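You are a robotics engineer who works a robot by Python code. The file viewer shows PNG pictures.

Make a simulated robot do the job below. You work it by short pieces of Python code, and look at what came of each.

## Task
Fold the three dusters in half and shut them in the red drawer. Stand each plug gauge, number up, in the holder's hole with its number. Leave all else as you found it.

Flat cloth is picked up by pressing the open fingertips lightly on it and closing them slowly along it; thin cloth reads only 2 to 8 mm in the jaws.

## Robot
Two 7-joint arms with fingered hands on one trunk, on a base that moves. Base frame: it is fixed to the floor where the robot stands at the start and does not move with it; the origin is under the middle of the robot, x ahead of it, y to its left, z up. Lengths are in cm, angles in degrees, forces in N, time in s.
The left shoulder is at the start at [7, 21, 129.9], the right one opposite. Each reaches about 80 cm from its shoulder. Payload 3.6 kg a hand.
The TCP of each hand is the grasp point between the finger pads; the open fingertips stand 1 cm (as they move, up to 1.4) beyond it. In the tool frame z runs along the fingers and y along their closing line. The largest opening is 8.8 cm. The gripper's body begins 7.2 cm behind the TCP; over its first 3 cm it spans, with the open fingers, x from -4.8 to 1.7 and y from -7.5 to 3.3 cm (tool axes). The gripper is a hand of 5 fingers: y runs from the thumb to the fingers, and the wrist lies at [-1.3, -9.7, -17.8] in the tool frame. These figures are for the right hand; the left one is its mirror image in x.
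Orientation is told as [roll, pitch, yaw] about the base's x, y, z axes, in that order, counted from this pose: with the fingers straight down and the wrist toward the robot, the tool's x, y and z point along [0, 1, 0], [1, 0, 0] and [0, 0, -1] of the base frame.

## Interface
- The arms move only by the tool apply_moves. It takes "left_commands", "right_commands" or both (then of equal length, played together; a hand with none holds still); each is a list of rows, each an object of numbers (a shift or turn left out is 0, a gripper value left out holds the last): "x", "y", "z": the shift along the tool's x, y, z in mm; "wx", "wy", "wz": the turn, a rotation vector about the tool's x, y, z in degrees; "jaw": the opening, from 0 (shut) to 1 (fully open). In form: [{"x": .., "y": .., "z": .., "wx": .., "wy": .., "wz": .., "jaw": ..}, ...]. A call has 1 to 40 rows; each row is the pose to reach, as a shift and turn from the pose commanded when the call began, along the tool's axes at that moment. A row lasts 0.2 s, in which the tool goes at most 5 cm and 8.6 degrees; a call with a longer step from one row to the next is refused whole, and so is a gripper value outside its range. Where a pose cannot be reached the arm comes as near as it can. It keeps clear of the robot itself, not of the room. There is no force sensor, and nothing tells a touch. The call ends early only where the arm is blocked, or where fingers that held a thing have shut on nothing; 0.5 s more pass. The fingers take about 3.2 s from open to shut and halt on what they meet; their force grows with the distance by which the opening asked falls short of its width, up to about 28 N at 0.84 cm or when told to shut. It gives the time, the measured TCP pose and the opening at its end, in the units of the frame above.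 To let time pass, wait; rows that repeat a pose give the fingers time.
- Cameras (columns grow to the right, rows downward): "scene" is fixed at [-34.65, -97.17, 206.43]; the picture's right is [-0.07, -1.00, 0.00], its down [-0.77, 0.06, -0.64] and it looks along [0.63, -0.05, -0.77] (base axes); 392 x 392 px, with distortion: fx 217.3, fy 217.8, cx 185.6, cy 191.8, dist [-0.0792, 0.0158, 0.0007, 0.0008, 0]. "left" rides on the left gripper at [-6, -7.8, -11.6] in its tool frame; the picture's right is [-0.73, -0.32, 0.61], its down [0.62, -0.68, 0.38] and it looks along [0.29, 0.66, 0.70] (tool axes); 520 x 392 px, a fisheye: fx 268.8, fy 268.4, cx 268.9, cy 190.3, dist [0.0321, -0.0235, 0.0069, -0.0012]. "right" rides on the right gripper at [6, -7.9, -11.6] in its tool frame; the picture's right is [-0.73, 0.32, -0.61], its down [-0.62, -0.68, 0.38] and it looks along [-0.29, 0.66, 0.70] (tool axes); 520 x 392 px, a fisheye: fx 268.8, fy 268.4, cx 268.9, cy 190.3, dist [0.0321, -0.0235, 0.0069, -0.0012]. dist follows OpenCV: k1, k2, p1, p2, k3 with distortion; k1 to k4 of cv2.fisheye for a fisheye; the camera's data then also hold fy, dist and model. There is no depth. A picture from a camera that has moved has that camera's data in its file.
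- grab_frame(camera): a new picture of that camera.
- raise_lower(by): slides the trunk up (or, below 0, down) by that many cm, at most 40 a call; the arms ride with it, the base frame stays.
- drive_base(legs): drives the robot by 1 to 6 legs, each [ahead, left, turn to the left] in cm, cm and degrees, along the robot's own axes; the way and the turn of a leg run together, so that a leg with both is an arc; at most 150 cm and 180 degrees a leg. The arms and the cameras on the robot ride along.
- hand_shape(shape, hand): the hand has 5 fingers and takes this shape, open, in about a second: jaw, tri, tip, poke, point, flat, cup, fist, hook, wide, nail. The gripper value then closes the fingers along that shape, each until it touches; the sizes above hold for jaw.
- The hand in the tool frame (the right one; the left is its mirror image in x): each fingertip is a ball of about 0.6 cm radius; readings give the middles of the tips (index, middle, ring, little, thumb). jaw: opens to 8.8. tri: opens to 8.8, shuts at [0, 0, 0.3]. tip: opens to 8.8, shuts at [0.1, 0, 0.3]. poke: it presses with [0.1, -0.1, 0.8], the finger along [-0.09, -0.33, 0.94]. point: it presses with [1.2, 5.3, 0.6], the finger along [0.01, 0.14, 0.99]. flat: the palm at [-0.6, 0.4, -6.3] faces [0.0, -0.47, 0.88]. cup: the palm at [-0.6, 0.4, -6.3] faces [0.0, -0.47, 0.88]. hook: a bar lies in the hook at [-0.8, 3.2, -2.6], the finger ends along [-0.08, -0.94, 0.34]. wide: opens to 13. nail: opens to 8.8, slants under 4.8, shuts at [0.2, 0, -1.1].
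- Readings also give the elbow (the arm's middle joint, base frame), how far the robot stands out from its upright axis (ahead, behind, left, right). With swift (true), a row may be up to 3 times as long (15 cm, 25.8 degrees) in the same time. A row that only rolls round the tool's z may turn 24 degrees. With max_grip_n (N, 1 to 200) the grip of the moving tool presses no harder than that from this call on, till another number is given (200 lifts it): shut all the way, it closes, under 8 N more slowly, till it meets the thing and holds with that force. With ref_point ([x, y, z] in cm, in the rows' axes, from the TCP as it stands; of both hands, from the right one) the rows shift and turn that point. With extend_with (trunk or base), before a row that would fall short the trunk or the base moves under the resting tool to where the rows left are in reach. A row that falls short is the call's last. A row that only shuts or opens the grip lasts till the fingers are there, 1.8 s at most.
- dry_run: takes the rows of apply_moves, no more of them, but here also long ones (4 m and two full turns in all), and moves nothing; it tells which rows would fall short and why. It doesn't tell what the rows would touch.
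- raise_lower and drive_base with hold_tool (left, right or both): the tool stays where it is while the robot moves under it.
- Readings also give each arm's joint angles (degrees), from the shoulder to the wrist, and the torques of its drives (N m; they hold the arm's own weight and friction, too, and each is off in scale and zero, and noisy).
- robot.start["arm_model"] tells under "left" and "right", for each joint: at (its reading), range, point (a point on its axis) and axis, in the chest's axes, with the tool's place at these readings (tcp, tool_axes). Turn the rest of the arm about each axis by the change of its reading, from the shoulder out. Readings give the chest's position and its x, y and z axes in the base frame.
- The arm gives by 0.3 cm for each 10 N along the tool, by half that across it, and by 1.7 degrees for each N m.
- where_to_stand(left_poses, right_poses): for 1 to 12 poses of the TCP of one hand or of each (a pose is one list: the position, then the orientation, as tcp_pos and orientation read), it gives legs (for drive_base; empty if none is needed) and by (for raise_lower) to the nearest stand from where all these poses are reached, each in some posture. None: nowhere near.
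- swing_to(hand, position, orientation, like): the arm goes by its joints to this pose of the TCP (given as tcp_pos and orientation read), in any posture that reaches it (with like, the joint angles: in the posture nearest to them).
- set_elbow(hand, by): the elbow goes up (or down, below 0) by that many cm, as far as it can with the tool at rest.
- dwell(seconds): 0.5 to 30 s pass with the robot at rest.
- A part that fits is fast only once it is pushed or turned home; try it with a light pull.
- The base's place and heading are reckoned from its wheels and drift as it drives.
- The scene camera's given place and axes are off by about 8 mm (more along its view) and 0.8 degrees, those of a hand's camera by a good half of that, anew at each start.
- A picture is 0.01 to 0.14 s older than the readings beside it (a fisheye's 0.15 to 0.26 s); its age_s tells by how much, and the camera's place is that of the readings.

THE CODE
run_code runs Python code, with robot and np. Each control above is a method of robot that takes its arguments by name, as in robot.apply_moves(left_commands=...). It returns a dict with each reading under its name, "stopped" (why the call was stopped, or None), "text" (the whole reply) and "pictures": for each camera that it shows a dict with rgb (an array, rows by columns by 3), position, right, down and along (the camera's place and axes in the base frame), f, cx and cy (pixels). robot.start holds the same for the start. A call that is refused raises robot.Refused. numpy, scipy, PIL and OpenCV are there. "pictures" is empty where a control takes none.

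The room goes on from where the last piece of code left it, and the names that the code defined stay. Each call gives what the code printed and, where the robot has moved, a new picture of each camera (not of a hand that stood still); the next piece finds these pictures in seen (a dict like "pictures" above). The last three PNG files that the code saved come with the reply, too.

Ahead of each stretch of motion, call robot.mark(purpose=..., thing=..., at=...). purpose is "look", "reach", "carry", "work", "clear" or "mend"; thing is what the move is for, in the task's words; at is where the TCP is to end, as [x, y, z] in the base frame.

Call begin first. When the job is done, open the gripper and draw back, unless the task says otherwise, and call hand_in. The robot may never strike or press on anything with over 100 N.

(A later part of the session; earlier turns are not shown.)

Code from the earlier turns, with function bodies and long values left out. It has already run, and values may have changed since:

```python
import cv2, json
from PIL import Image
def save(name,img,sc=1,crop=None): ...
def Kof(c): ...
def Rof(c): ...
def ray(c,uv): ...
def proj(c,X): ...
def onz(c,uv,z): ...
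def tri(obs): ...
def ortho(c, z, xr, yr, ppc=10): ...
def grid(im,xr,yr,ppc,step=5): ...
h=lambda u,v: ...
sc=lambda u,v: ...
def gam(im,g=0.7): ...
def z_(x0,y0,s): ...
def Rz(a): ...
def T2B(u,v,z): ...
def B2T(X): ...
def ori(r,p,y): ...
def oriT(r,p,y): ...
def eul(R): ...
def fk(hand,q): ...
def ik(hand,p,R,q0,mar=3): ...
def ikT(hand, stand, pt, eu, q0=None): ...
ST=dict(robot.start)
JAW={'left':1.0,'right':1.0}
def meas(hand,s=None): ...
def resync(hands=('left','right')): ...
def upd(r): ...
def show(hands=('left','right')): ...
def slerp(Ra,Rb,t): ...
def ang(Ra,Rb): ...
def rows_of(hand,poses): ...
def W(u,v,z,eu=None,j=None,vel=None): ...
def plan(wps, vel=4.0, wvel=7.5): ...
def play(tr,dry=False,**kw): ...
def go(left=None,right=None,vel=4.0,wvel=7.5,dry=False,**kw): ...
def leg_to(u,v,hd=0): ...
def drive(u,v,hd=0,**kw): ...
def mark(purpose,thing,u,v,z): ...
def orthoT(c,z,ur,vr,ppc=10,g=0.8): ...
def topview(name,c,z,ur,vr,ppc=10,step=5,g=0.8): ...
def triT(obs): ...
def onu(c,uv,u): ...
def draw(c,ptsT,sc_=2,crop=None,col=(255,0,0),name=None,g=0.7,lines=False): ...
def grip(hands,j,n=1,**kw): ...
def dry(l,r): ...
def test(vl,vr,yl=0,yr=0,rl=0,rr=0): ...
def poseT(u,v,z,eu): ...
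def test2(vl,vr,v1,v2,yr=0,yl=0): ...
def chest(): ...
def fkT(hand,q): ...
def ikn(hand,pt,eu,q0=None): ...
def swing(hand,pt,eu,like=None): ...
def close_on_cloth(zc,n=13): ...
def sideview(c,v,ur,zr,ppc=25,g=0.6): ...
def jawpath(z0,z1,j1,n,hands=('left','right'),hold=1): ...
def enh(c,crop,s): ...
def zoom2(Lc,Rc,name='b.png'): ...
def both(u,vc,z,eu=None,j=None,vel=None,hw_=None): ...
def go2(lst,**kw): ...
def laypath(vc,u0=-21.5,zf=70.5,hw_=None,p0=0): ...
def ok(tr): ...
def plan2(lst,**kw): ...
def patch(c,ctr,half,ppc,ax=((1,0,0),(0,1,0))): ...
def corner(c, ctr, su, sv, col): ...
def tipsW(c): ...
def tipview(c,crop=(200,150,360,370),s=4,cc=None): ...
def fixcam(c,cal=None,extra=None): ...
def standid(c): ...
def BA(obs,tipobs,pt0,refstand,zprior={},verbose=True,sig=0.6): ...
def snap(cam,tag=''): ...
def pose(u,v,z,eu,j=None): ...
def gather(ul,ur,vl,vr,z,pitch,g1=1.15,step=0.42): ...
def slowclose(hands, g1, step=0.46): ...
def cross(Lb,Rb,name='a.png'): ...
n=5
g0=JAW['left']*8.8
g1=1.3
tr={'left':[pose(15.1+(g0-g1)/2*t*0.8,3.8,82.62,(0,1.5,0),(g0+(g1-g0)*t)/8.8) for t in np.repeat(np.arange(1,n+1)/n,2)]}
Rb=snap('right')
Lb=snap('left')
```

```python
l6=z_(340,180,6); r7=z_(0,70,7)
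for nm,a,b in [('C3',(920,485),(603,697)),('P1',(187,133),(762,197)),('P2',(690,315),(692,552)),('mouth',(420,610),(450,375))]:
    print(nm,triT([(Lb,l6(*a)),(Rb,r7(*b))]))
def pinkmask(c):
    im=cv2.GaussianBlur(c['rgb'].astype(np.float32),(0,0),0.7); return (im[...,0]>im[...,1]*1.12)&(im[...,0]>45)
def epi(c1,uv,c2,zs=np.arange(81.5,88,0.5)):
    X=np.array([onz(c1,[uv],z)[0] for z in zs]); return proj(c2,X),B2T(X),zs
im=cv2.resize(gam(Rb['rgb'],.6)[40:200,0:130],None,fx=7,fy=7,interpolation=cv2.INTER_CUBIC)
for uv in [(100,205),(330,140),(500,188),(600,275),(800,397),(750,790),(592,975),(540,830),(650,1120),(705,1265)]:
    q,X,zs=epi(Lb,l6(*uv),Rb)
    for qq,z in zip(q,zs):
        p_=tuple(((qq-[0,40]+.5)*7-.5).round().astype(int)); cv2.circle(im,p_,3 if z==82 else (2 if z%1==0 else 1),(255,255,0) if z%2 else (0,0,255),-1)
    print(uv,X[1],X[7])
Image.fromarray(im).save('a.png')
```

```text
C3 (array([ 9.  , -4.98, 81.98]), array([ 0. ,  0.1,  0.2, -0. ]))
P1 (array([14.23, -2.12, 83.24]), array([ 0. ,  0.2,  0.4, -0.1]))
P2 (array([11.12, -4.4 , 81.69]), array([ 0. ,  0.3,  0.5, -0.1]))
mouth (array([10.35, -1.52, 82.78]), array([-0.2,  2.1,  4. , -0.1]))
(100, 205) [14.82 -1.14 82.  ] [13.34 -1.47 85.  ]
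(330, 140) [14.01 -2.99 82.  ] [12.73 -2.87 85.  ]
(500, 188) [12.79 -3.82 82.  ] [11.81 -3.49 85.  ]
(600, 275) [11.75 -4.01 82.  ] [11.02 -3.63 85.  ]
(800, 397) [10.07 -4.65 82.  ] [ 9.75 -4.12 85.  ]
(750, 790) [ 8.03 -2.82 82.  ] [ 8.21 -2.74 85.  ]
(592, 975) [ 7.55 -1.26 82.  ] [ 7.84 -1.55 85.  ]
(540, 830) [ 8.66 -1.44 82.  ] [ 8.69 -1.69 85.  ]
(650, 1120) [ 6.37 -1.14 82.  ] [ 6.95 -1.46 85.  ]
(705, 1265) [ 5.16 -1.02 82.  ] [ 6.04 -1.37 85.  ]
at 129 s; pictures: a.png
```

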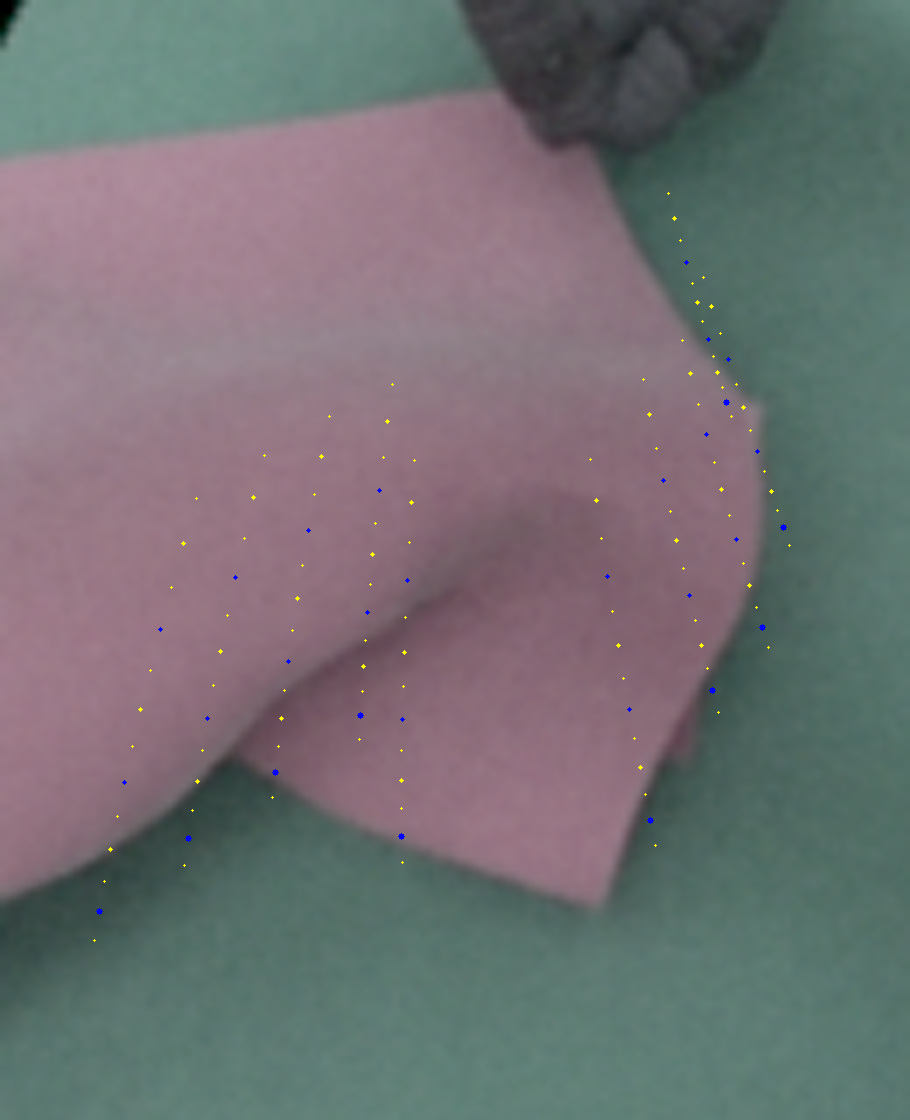

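```python
JAW['left']=1.3/8.8
mark('mend','pink duster',9.4,-3.5,82.7)
tr=plan({'left':[W(16,4.5,87.5,(0,0,0),0.25,vel=2.5),W(11,17,91,(0,-2,0),0.45),W(10,19,91),W(10,19,91),W(10,19,91)],
         'right':[W(9,-16.5,89),W(9.2,-9,88,(0,0,10),0.37),W(9.4,-3.5,86.3,(0,0,20),0.35,vel=2.5),W(9.4,-3.5,83.6,vel=1.2),W(9.4,-3.5,82.72,vel=0.5)]})
if ok(tr):
    play(tr); show(); print(ST['right_fingertips'])
    Rb=snap('right'); Lb=snap('left'); save('a.png',gam(Rb['rgb'],.6),4,(110,120,360,350)); save('b.png',gam(Lb['rgb'],.6),4,(320,0,520,250))
```

```text
13 every row is in reach
left T [10.03 18.94 90.93] eul [-0.3 -1.8  0.1] err [ 0.03 -0.06 -0.07] gap 3.81 q [46.6, 37.2, -68.2, 92.4, 23.1, -62.0, 60.8] tq [13.7, 1.61, 5.85, 2.55, -0.27, 0.27, -0.01]
right T [ 9.57 -3.35 83.2 ] eul [ 0.1 -0.5 20. ] err [0.17 0.15 0.48] gap 3.2 q [28.5, 13.6, -41.7, 73.8, 18.0, -52.0, 17.0] tq [4.24, 0.83, 0.32, 0.8, 0.29, -0.72, -0.09]
base T [-47.99   4.02] -0.3 chest z 129.87 t 132.1
[[0.33, 2.13, 0.23], [-0.91, 1.93, 0.32], [-2.3, 2.26, 0.02], [-3.62, 2.46, -1.03], [-0.06, -2.15, 0.19]]
at 132 s; pictures: scene, right, left, a.png, b.png
```

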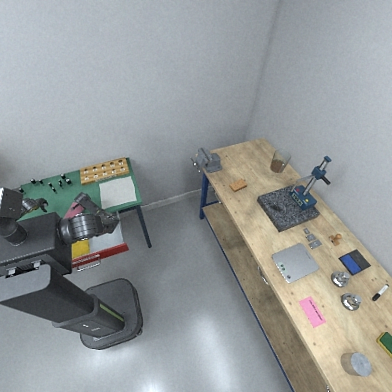

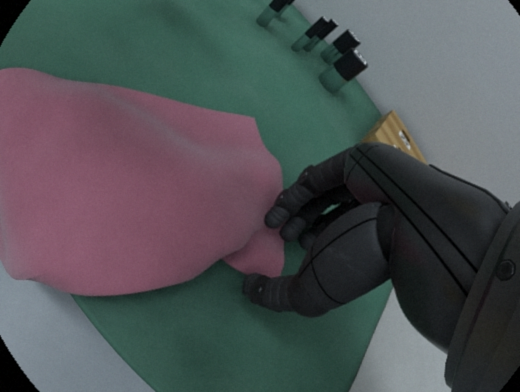

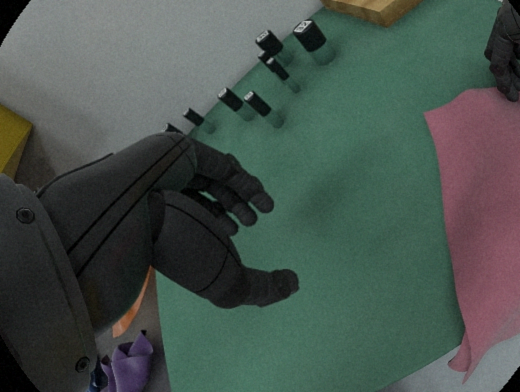

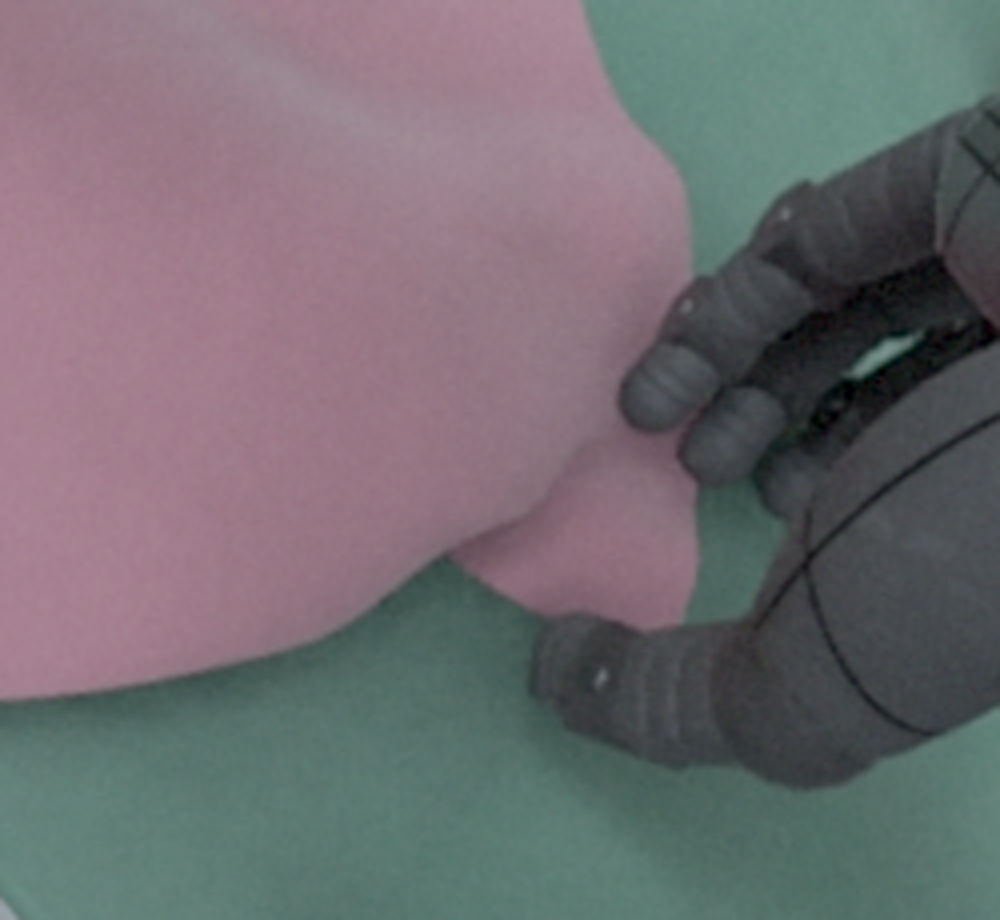

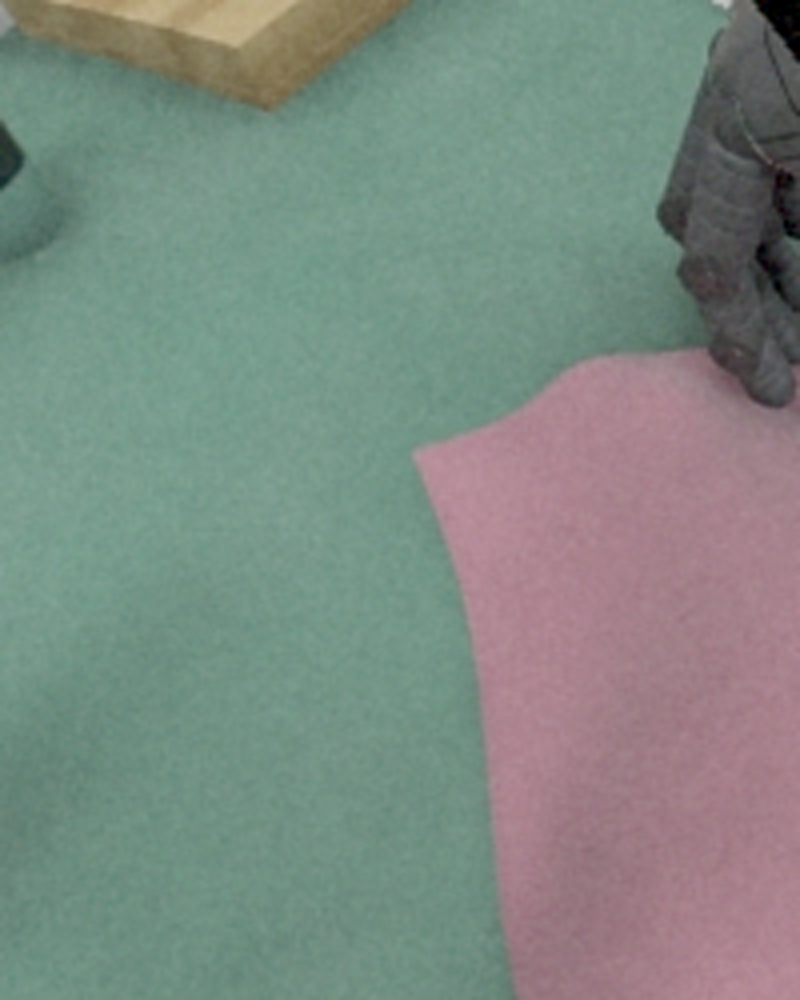

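```python
g0=JAW['right']*8.8
tr={'right':[pose(9.4,-3.5,82.78,(0,-3,20))]+[pose(9.4,-3.5,82.78,(0,-3,20),g/8.8) for g in (2.6,2.15,1.7,1.25)]}
try: play(tr)
except RuntimeError: pass
show(['right']); print(ST['right_fingertips'])
Rb=snap('right'); save('a.png',gam(Rb['rgb'],.6),6,(190,160,350,330))
```

```text
right T [ 9.5  -3.47 83.21] eul [-0.1 -3.3 19.9] err [0.1  0.03 0.43] gap 0.99 q [26.8, 14.4, -41.4, 75.6, 16.0, -49.3, 18.0] tq [5.51, 0.02, 0.31, 1.01, 0.3, -0.58, -0.06]
base T [-47.99   4.02] -0.3 chest z 129.87 t 134.5
[[0.58, 1.06, 0.27], [-0.96, 1.14, 0.29], [-2.25, 0.69, 0.01], [-3.64, 0.76, -0.9], [-0.05, -0.07, -0.29]]
at 135 s; pictures: scene, right, a.png
```

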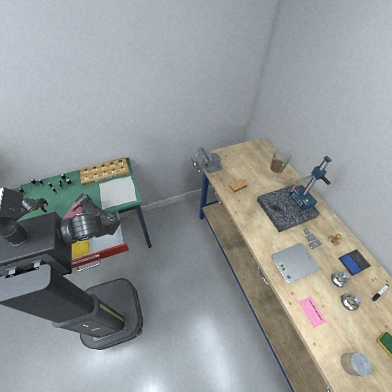

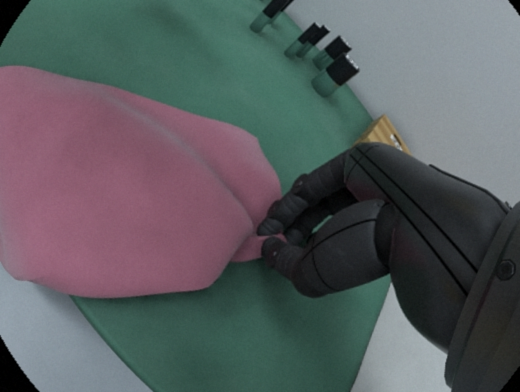

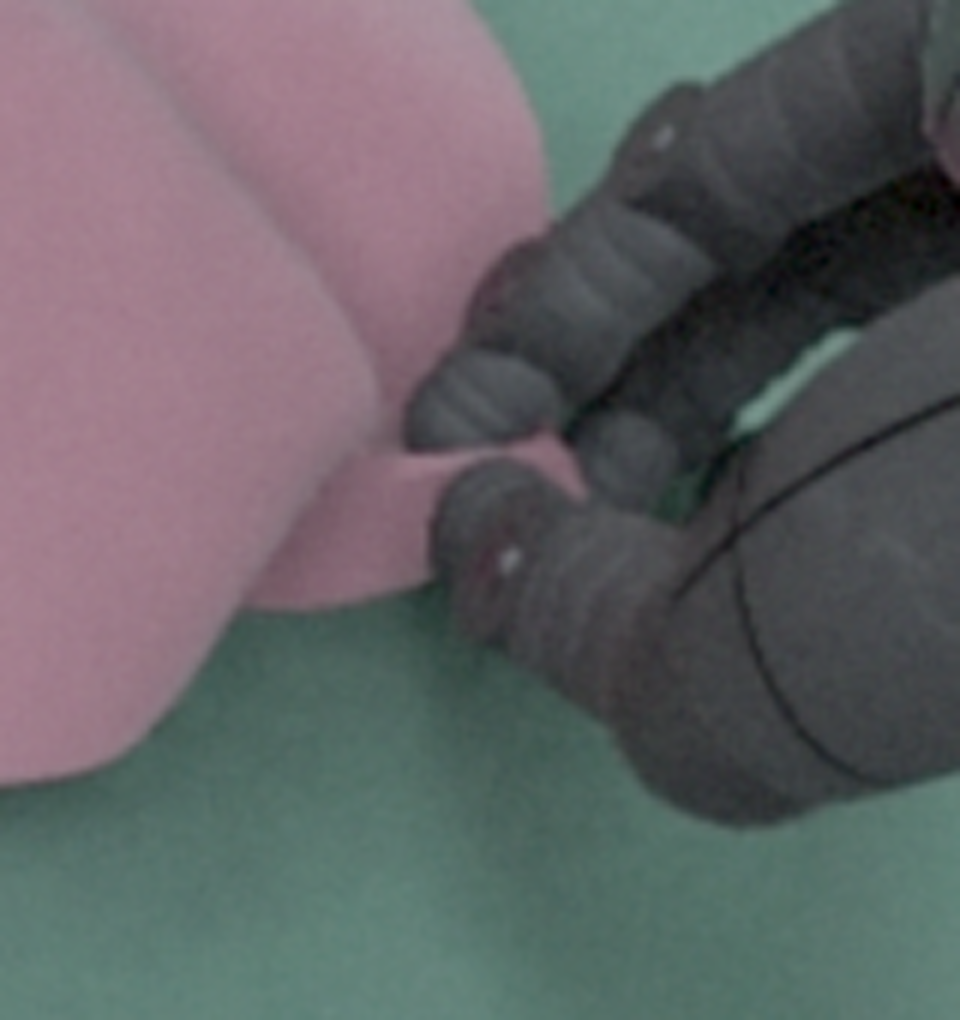

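```python
try:
    play({'right':[pose(9.7,-3.4,83.05,(0,-3,20),0.8/8.8),pose(9.9,-3.3,83.25,(0,-3,20),0.2/8.8),pose(9.9,-3.3,83.3,(0,-3,20),0.2/8.8)]},max_grip_n=12)
    print(ST['right_fingertips'],ST['right_finger_gap'])
    go(right=[W(10.2,-3.8,85.6,vel=0.9)])
except RuntimeError: pass
show(['right']); print(ST['right_fingertips'])
Rb=snap('right'); save('a.png',gam(Rb['rgb'],.6),6,(190,160,350,330))
```

```text
[[0.51, 0.82, 0.28], [-0.94, 0.7, 0.14], [-2.32, 0.4, -0.03], [-3.5, 0.56, -1.02], [0.03, -0.36, 0.12]] 0.58
right T [10.23 -3.73 85.52] eul [-0.1 -2.9 20. ] err [ 0.03  0.07 -0.08] gap 0.32 q [28.3, 15.2, -40.7, 78.6, 17.7, -53.5, 17.5] tq [11.29, 0.54, 3.15, 4.6, -0.06, 0.48, -0.01]
base T [-47.99   4.02] -0.3 chest z 129.86 t 137.5
[[0.52, 0.93, 0.29], [-0.96, 0.57, 0.26], [-2.27, 0.32, -0.01], [-3.59, 0.5, -0.99], [-0.01, -0.21, 0.16]]
at 138 s; pictures: scene, right, a.png
```

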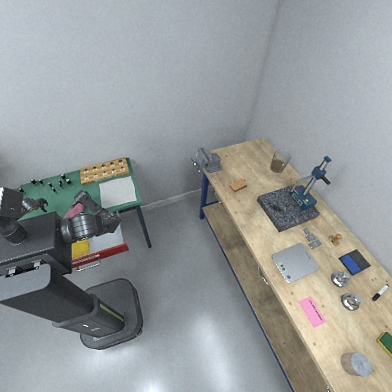

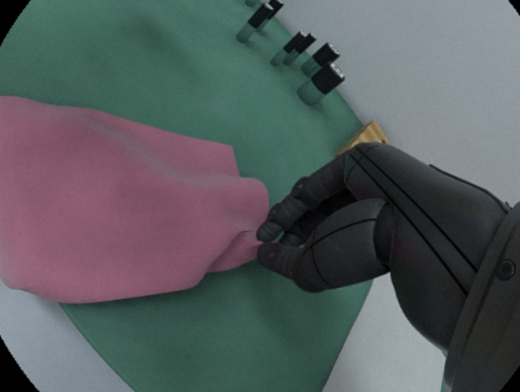

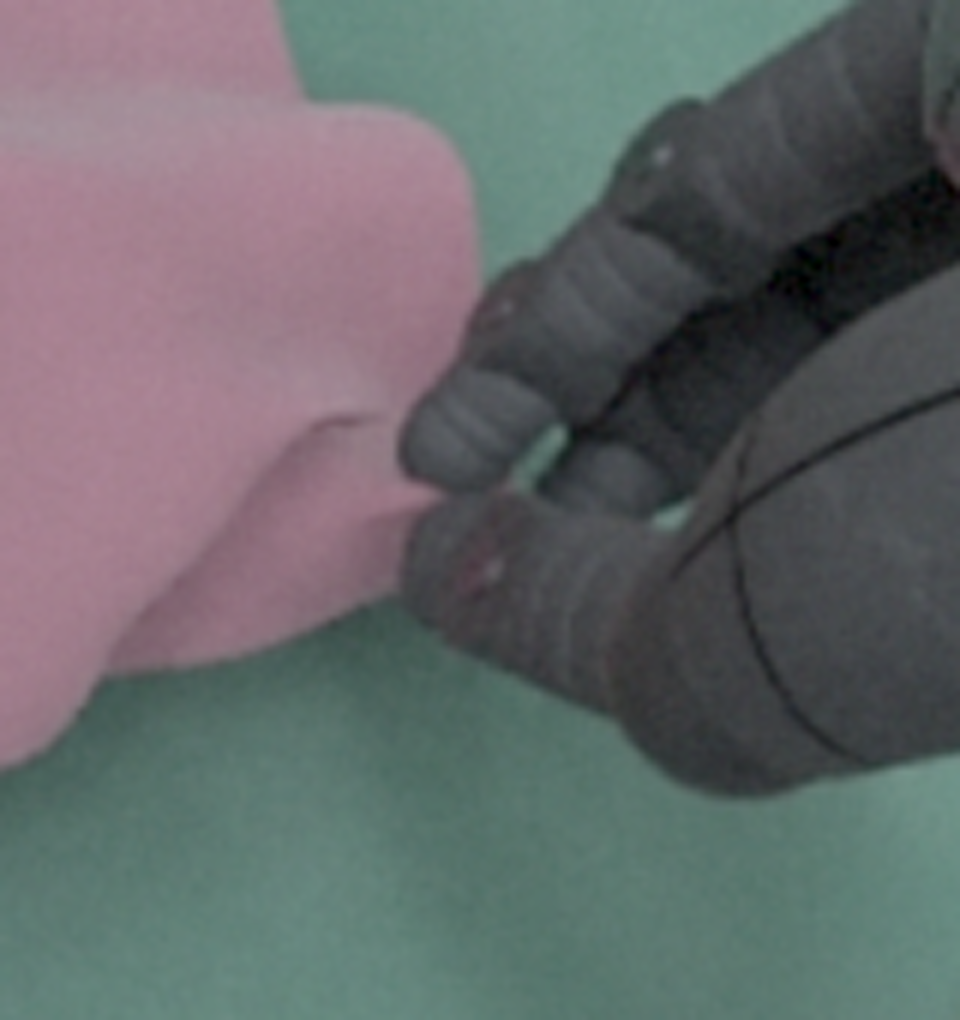

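```python
mark('mend','pink duster',22,-11,88.5)
tr=plan({'right':[W(14,-8,87.5,(0,-3,20),vel=1.2),W(22,-11.5,88.5,(0,-3,20),vel=1.2)],'left':[W(7,16,91),W(4,13,91,(0,-3,5))]})
if ok(tr):
    try: play(tr)
    except RuntimeError: pass
    show(); print(ST['right_fingertips'])
    Rb=snap('right'); Lb=snap('left'); save('a.png',gam(Rb['rgb'],.7),3,(0,60,330,392)); save('b.png',gam(Lb['rgb'],.7),3,(230,0,520,340))
    a=topview(None,Lb,82.2,(-8,28),(-14,18),16); b=topview(None,Rb,82.2,(-8,28),(-14,18),16)
    Image.fromarray(np.hstack([a,b])).save('c.png')
```

```text
14 every row is in reach
left T [ 3.97 12.91 90.95] eul [-0.2 -2.9  4.7] err [-0.03 -0.09 -0.05] gap 3.81 q [41.6, 32.5, -70.4, 104.1, 11.3, -76.9, 74.1] tq [11.6, 1.15, 5.37, 2.99, -0.37, 0.17, -0.03]
right T [ 21.89 -11.51  88.49] eul [-0.1 -2.9 19.9] err [-0.11 -0.01 -0.01] gap 0.16 q [49.7, 10.9, -37.3, 41.2, 39.7, -42.9, -8.6] tq [14.71, 1.14, 2.5, 4.35, 0.1, 0.5, 0.02]
base T [-47.99   4.02] -0.3 chest z 129.96 t 141.8
[[0.45, 0.77, 0.28], [-0.94, 0.77, 0.39], [-2.31, 0.18, -0.01], [-3.55, 0.24, -1.01], [0.04, -0.6, 0.19]]
at 142 s; pictures: scene, right, left, a.png, b.png, c.png
```

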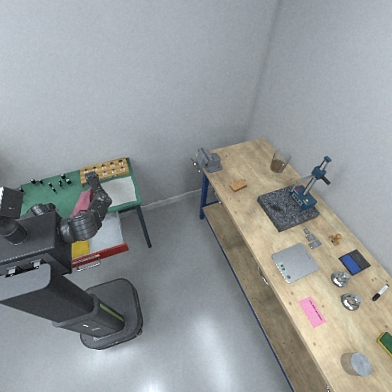

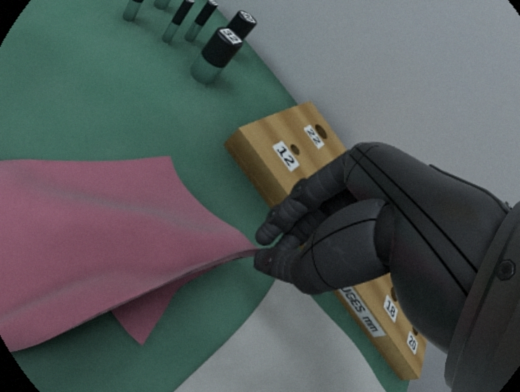

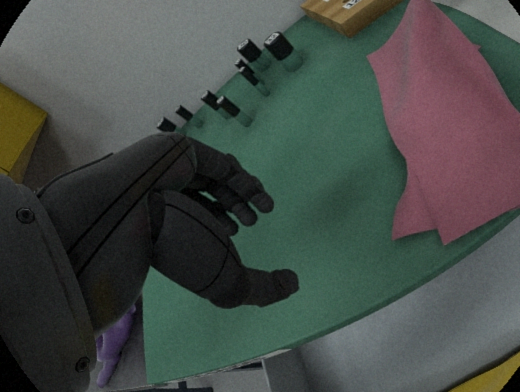

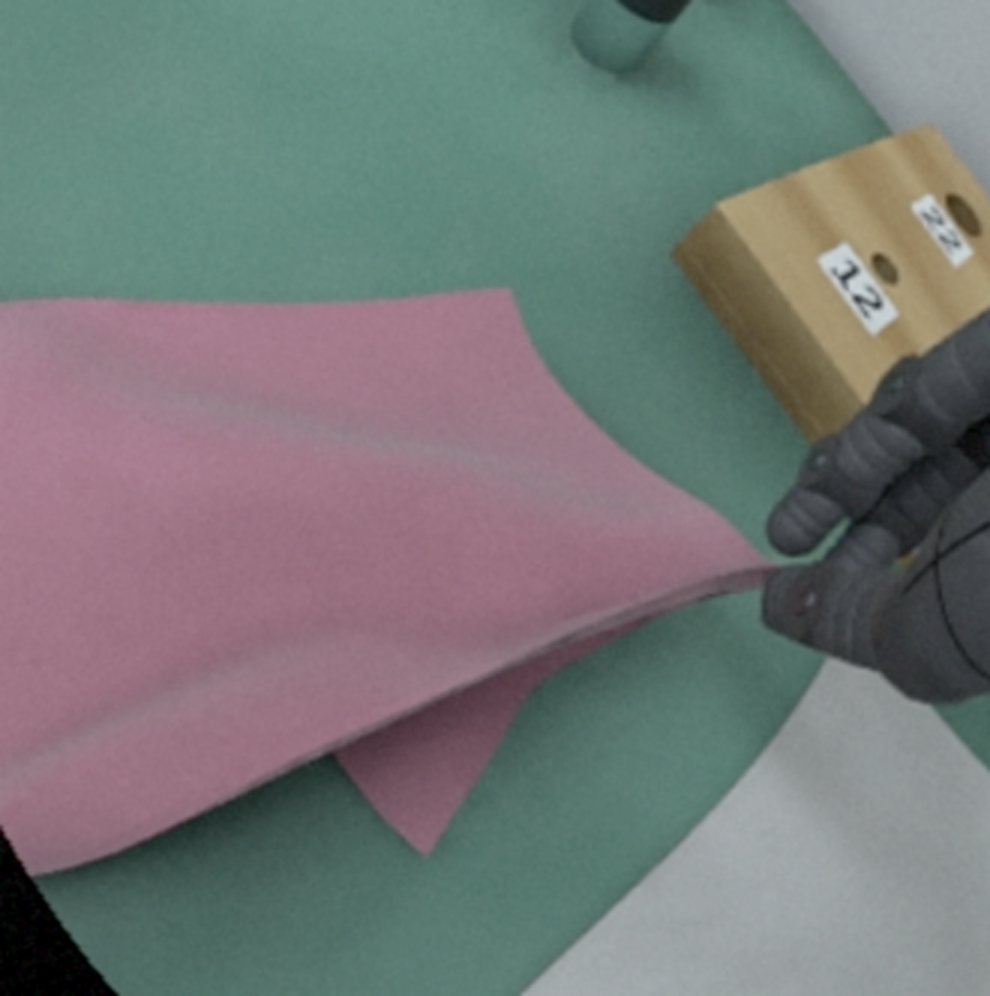

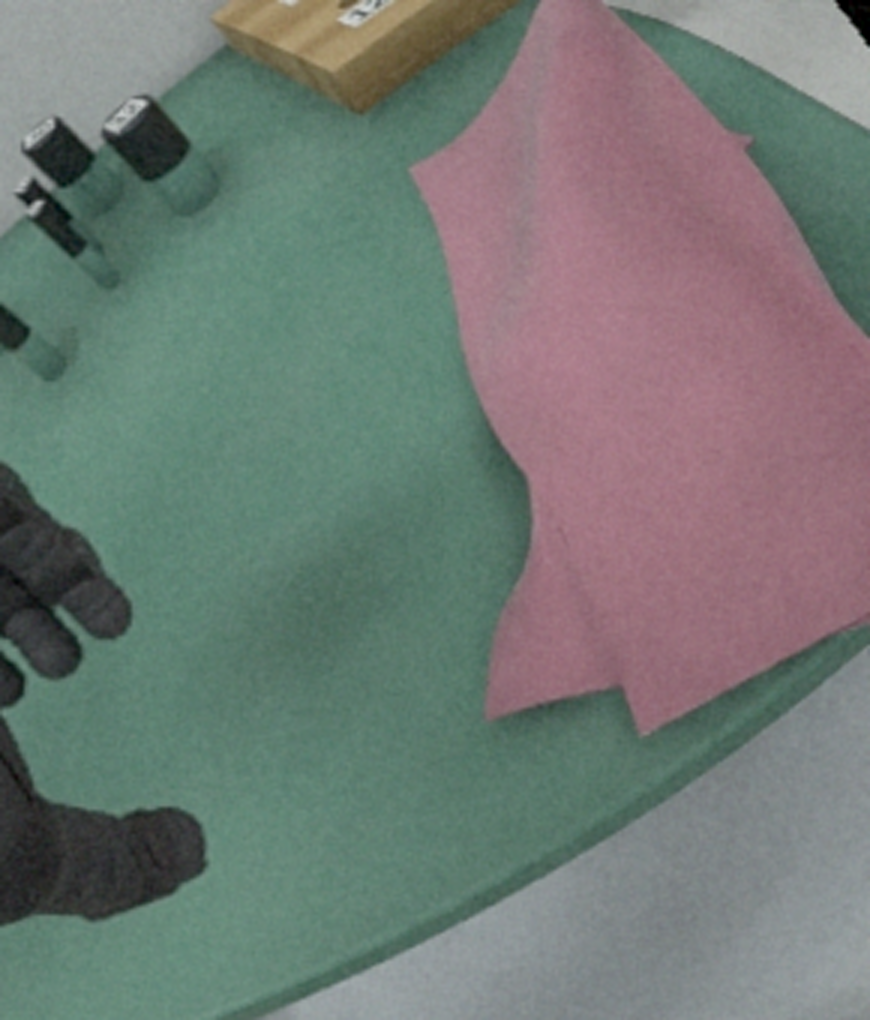

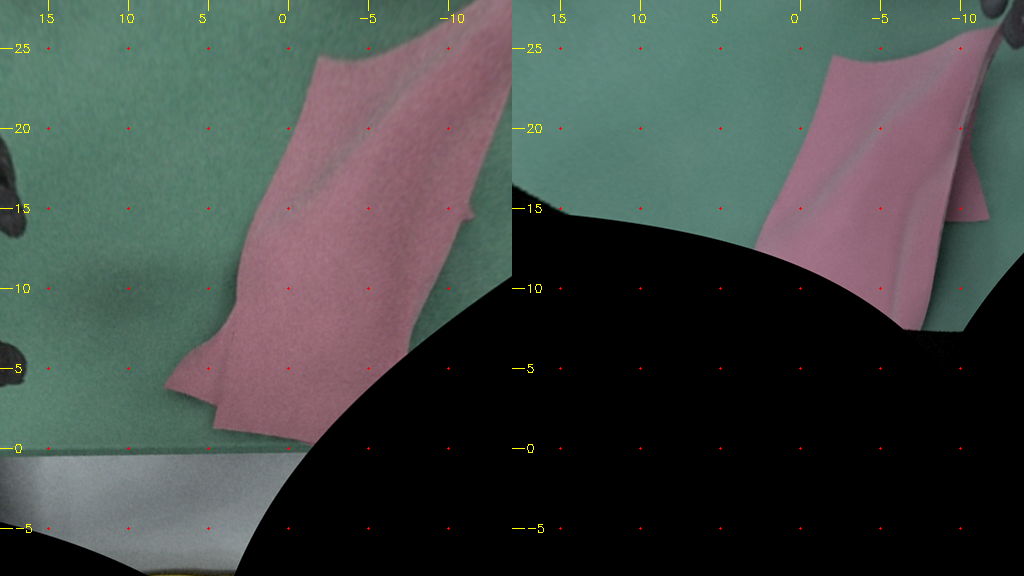

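```python
mark('mend','pink duster',0,-1,89)
tr=plan({'left':[W(0,-1,89,(0,-10,10))]})
if ok(tr):
    play(tr); show(); print(ST['right_fingertips'])
    Rb=snap('right'); Lb=snap('left'); save('b.png',gam(Lb['rgb'],.7),3,(200,0,520,392))
    a=topview('c.png',Lb,82.2,(-8,28),(-16,14),22)
```

```text
5 every row is in reach
left T [ 0.02 -1.1  88.99] eul [ -0.1 -10.2  10.1] err [ 0.02 -0.1  -0.01] gap 3.81 q [77.9, -0.7, -125.6, 92.1, 30.3, -81.4, 129.2] tq [13.8, -1.75, 5.46, 0.47, -0.31, -0.46, 0.03]
right T [ 21.92 -11.55  88.47] eul [-0.1 -2.9 20. ] err [-0.08 -0.05 -0.03] gap 0.16 q [49.6, 11.0, -37.3, 41.5, 39.7, -43.1, -8.5] tq [15.05, 0.75, 2.55, 4.42, 0.02, 0.5, 0.07]
base T [-47.99   4.02] -0.3 chest z 129.92 t 143.4
[[0.45, 0.77, 0.28], [-0.94, 0.77, 0.39], [-2.31, 0.18, -0.01], [-3.55, 0.24, -1.01], [0.04, -0.6, 0.19]]
at 143 s; pictures: scene, left, b.png, c.png
```

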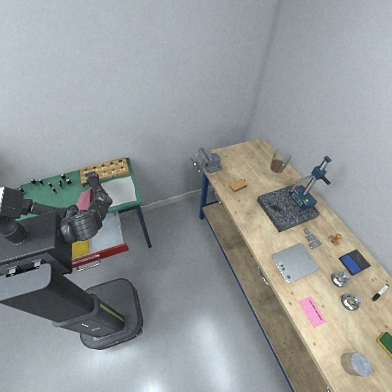

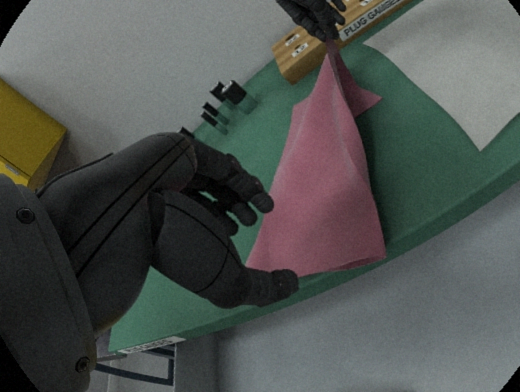

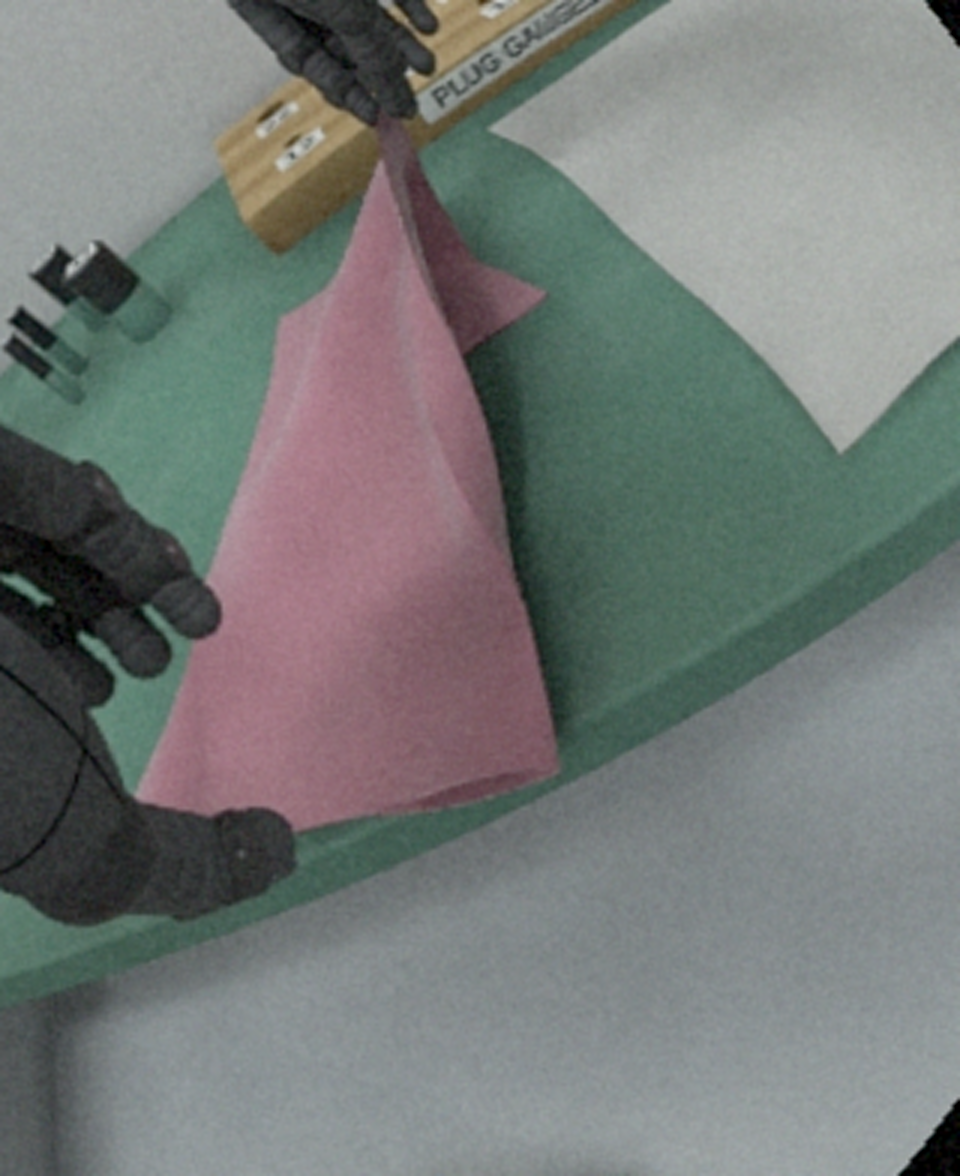

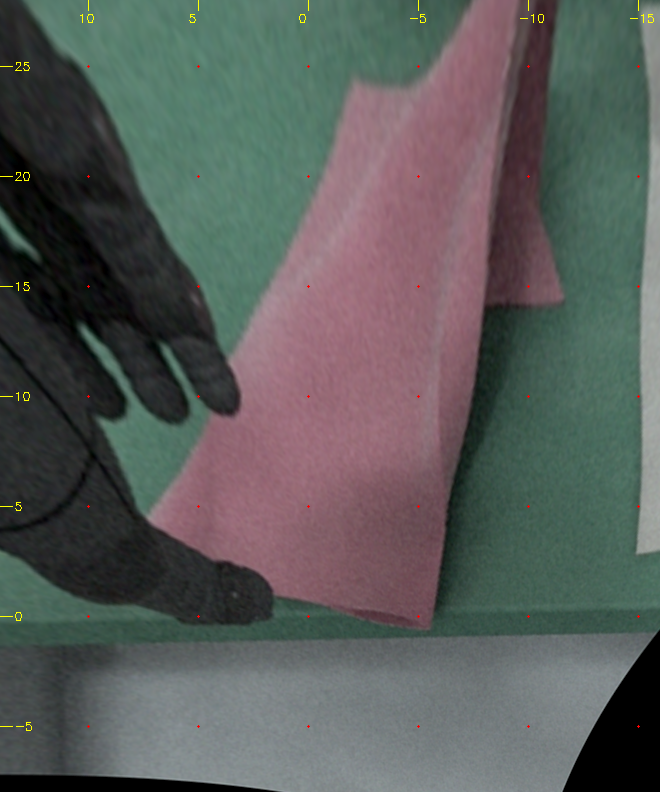

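```python
tr=plan({'left':[W(0.3,-4.2,86,(0,-16,8),0.38,vel=2.5),W(0.5,-4.3,83.2,(0,-18,8),vel=1.2),W(0.5,-4.3,82.3,(0,-18,8),vel=0.5)]})
if ok(tr):
    mark('mend','pink duster',0.5,-4.3,82.3)
    play(tr); show(); print(ST['left_fingertips'])
    Lb=snap('left'); save('b.png',gam(Lb['rgb'],.6),5,(190,130,390,340))
```

```text
7 every row is in reach
left T [ 0.47 -4.54 82.37] eul [  0.3 -18.1   8. ] err [-0.03 -0.24  0.07] gap 3.39 q [61.2, -7.8, -124.7, 71.4, 13.8, -80.6, 126.1] tq [10.5, -1.95, 4.09, 0.33, 0.06, -0.11, -0.07]
right T [ 21.85 -11.59  88.5 ] eul [-0.1 -2.9 19.9] err [-0.15 -0.09 -0.  ] gap 0.16 q [49.7, 11.0, -37.3, 41.5, 39.7, -43.1, -8.5] tq [15.59, 0.26, 2.64, 3.78, 0.1, 0.61, 0.0]
base T [-47.99   4.02] -0.3 chest z 129.89 t 145.3
[[-0.5, 2.36, 0.46], [0.9, 2.31, 0.24], [2.25, 2.3, 0.02], [3.57, 2.51, -1.03], [0.04, -2.27, 0.13]]
at 145 s; pictures: scene, left, b.png
```

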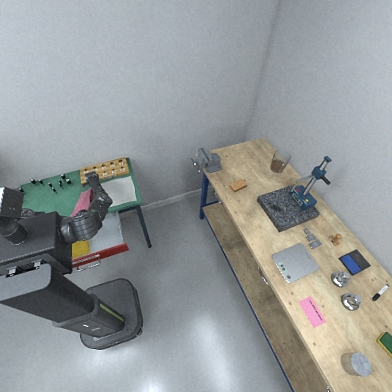

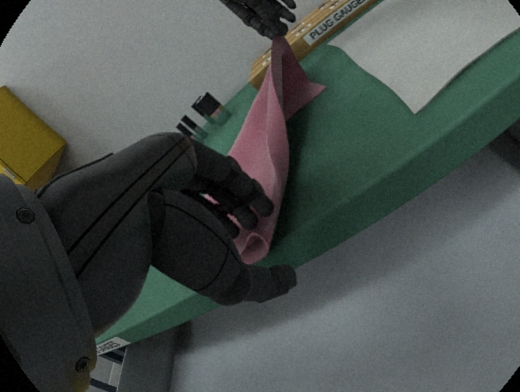

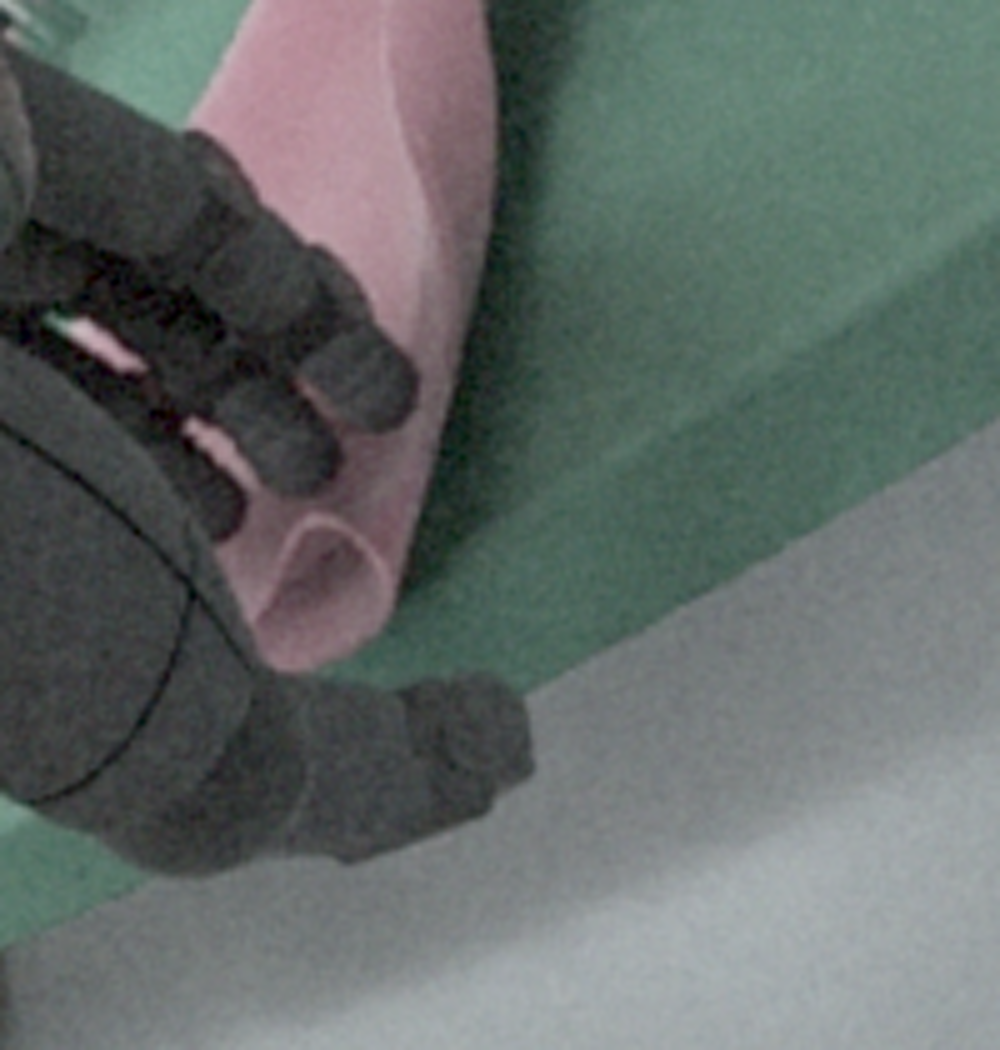

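```python
l5=z_(190,130,5)
for u in (-0.5,0,0.5): print(u,onu(Lb,[l5(320,517),l5(393,590),l5(295,668),l5(255,630)],u).ravel())
print(B2T(tipsW(Lb)))
```

```text
-0.5 [-0.5  -5.18 84.05 -0.5  -4.95 82.75 -0.5  -3.23 82.49 -0.5  -3.41 83.26]
0 [ 0.   -4.79 83.68  0.   -4.54 82.31  0.   -2.73 82.03  0.   -2.91 82.84]
0.5 [ 0.5  -4.4  83.31  0.5  -4.14 81.87  0.5  -2.23 81.57  0.5  -2.42 82.43]
[[ 2.9  -4.7  82.66]
 [ 2.59 -3.34 82.86]
 [ 2.32 -2.01 83.08]
 [ 2.01 -0.73 84.15]
 [-1.64 -4.8  81.54]]
at 145 s; pictures: none, as the robot has not moved
```

```python
tr=plan({'left':[W(0.5,-2.1,82.28,(0,-18,8),vel=0.4)]})
if ok(tr):
    play(tr); show(['left']); print(ST['left_fingertips'])
    Lb=snap('left'); save('b.png',gam(Lb['rgb'],.6),5,(190,130,390,340)); print(B2T(tipsW(Lb)))
```

```text
7 every row is in reach
left T [ 0.48 -2.43 82.42] eul [  0.2 -18.3   7.9] err [-0.02 -0.33  0.14] gap 3.3 q [60.7, -3.0, -122.7, 76.1, 10.1, -81.7, 125.3] tq [10.46, -0.46, 2.94, 0.69, 0.6, -0.44, -0.04]
base T [-47.99   4.02] -0.3 chest z 129.87 t 147.0
[[-0.48, 2.22, 0.42], [0.85, 2.29, 0.33], [2.25, 2.3, 0.02], [3.57, 2.51, -1.03], [0.04, -2.27, 0.13]]
[[ 2.76 -2.59 82.72]
 [ 2.62 -1.27 82.83]
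 [ 2.34  0.1  83.13]
 [ 2.03  1.39 84.2 ]
 [-1.62 -2.68 81.58]]
at 147 s; pictures: scene, left, b.png
```

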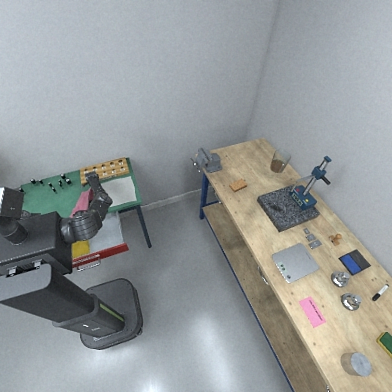

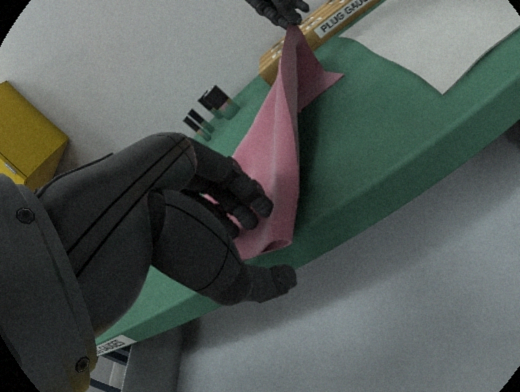

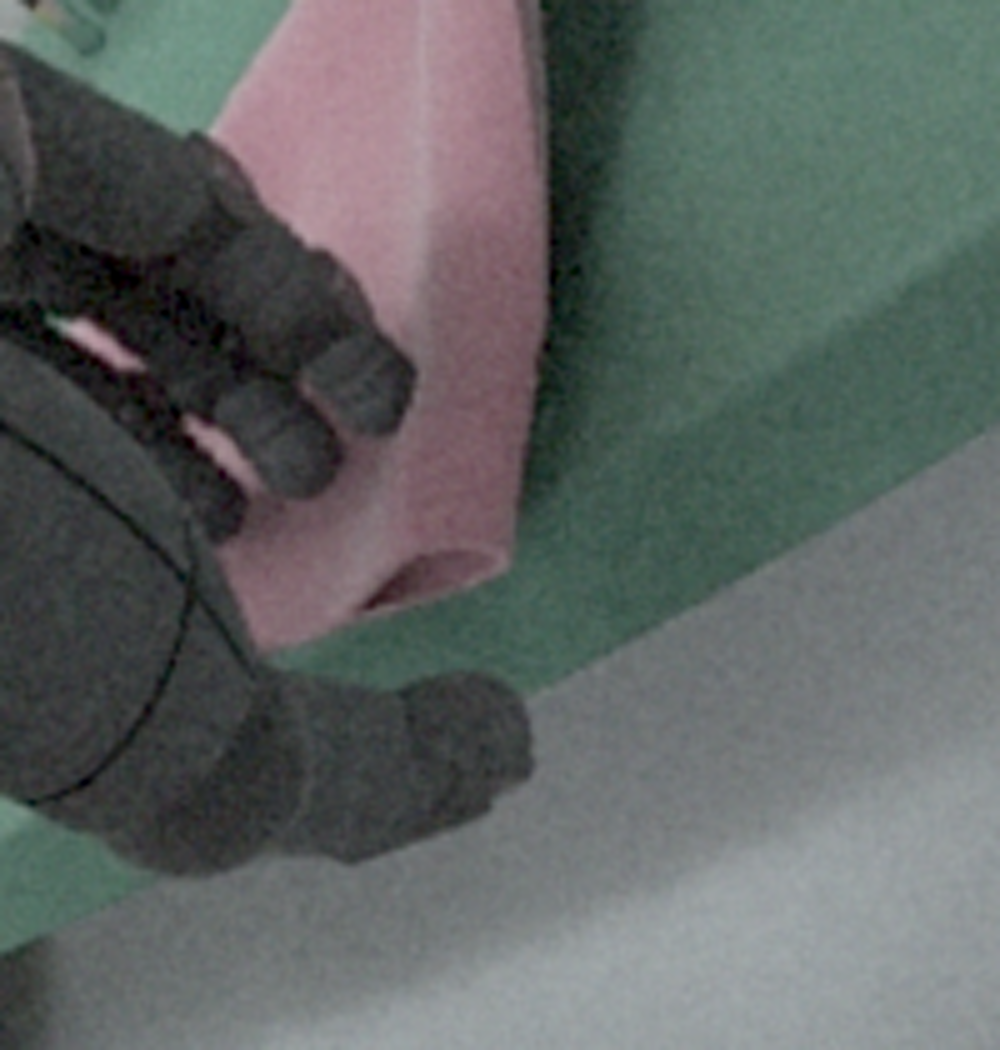

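```python
def pinpose(uf,v,zf,g,p,yaw):
    yf=g/2+0.6; a=np.radians(-p); d=yf*np.cos(a)+0.3*np.sin(a)
    return pose(uf-d*np.cos(np.radians(yaw)),v-d*np.sin(np.radians(yaw)),zf-(yf*np.sin(a)-0.3*np.cos(a)),(0,p,yaw),g/8.8)
g0=JAW['left']*8.8
rows=[pinpose(2.7,-2.2,82.5,g0,-13,8),pinpose(2.7,-2.6,82.5,g0,-8,8),pinpose(2.7,-2.9,82.45,g0,-3,8)]
for g in (2.9,2.45,2.0,1.6,1.2): rows+=[pinpose(2.7,-2.9,82.45,g,-3,8)]*2
tr={'left':rows}
if ok(tr):
    try: play(tr)
    except RuntimeError: pass
    show(['left']); print(ST['left_fingertips'])
    Lb=snap('left'); save('b.png',gam(Lb['rgb'],.6),5,(190,130,390,340)); print(B2T(tipsW(Lb)))
```

```text
13 every row is in reach
left T [ 1.57 -3.16 82.94] eul [-0.1 -3.4  8.2] err [ 0.07 -0.1   0.25] gap 1.15 q [61.3, 0.0, -111.8, 73.7, 22.7, -72.4, 110.7] tq [9.48, -2.28, 3.17, 0.69, 0.46, 0.26, -0.07]
base T [-47.99   4.02] -0.3 chest z 129.99 t 150.1
[[-0.55, 0.9, 0.19], [0.84, 1.0, 0.22], [2.25, 0.78, 0.01], [3.6, 0.89, -0.96], [0.13, -0.54, -0.04]]
[[ 2.55 -3.58 82.8 ]
 [ 2.45 -2.19 82.78]
 [ 2.02 -0.83 82.97]
 [ 1.88  0.52 83.94]
 [ 1.01 -3.11 82.95]]
at 150 s; pictures: scene, left, b.png
```

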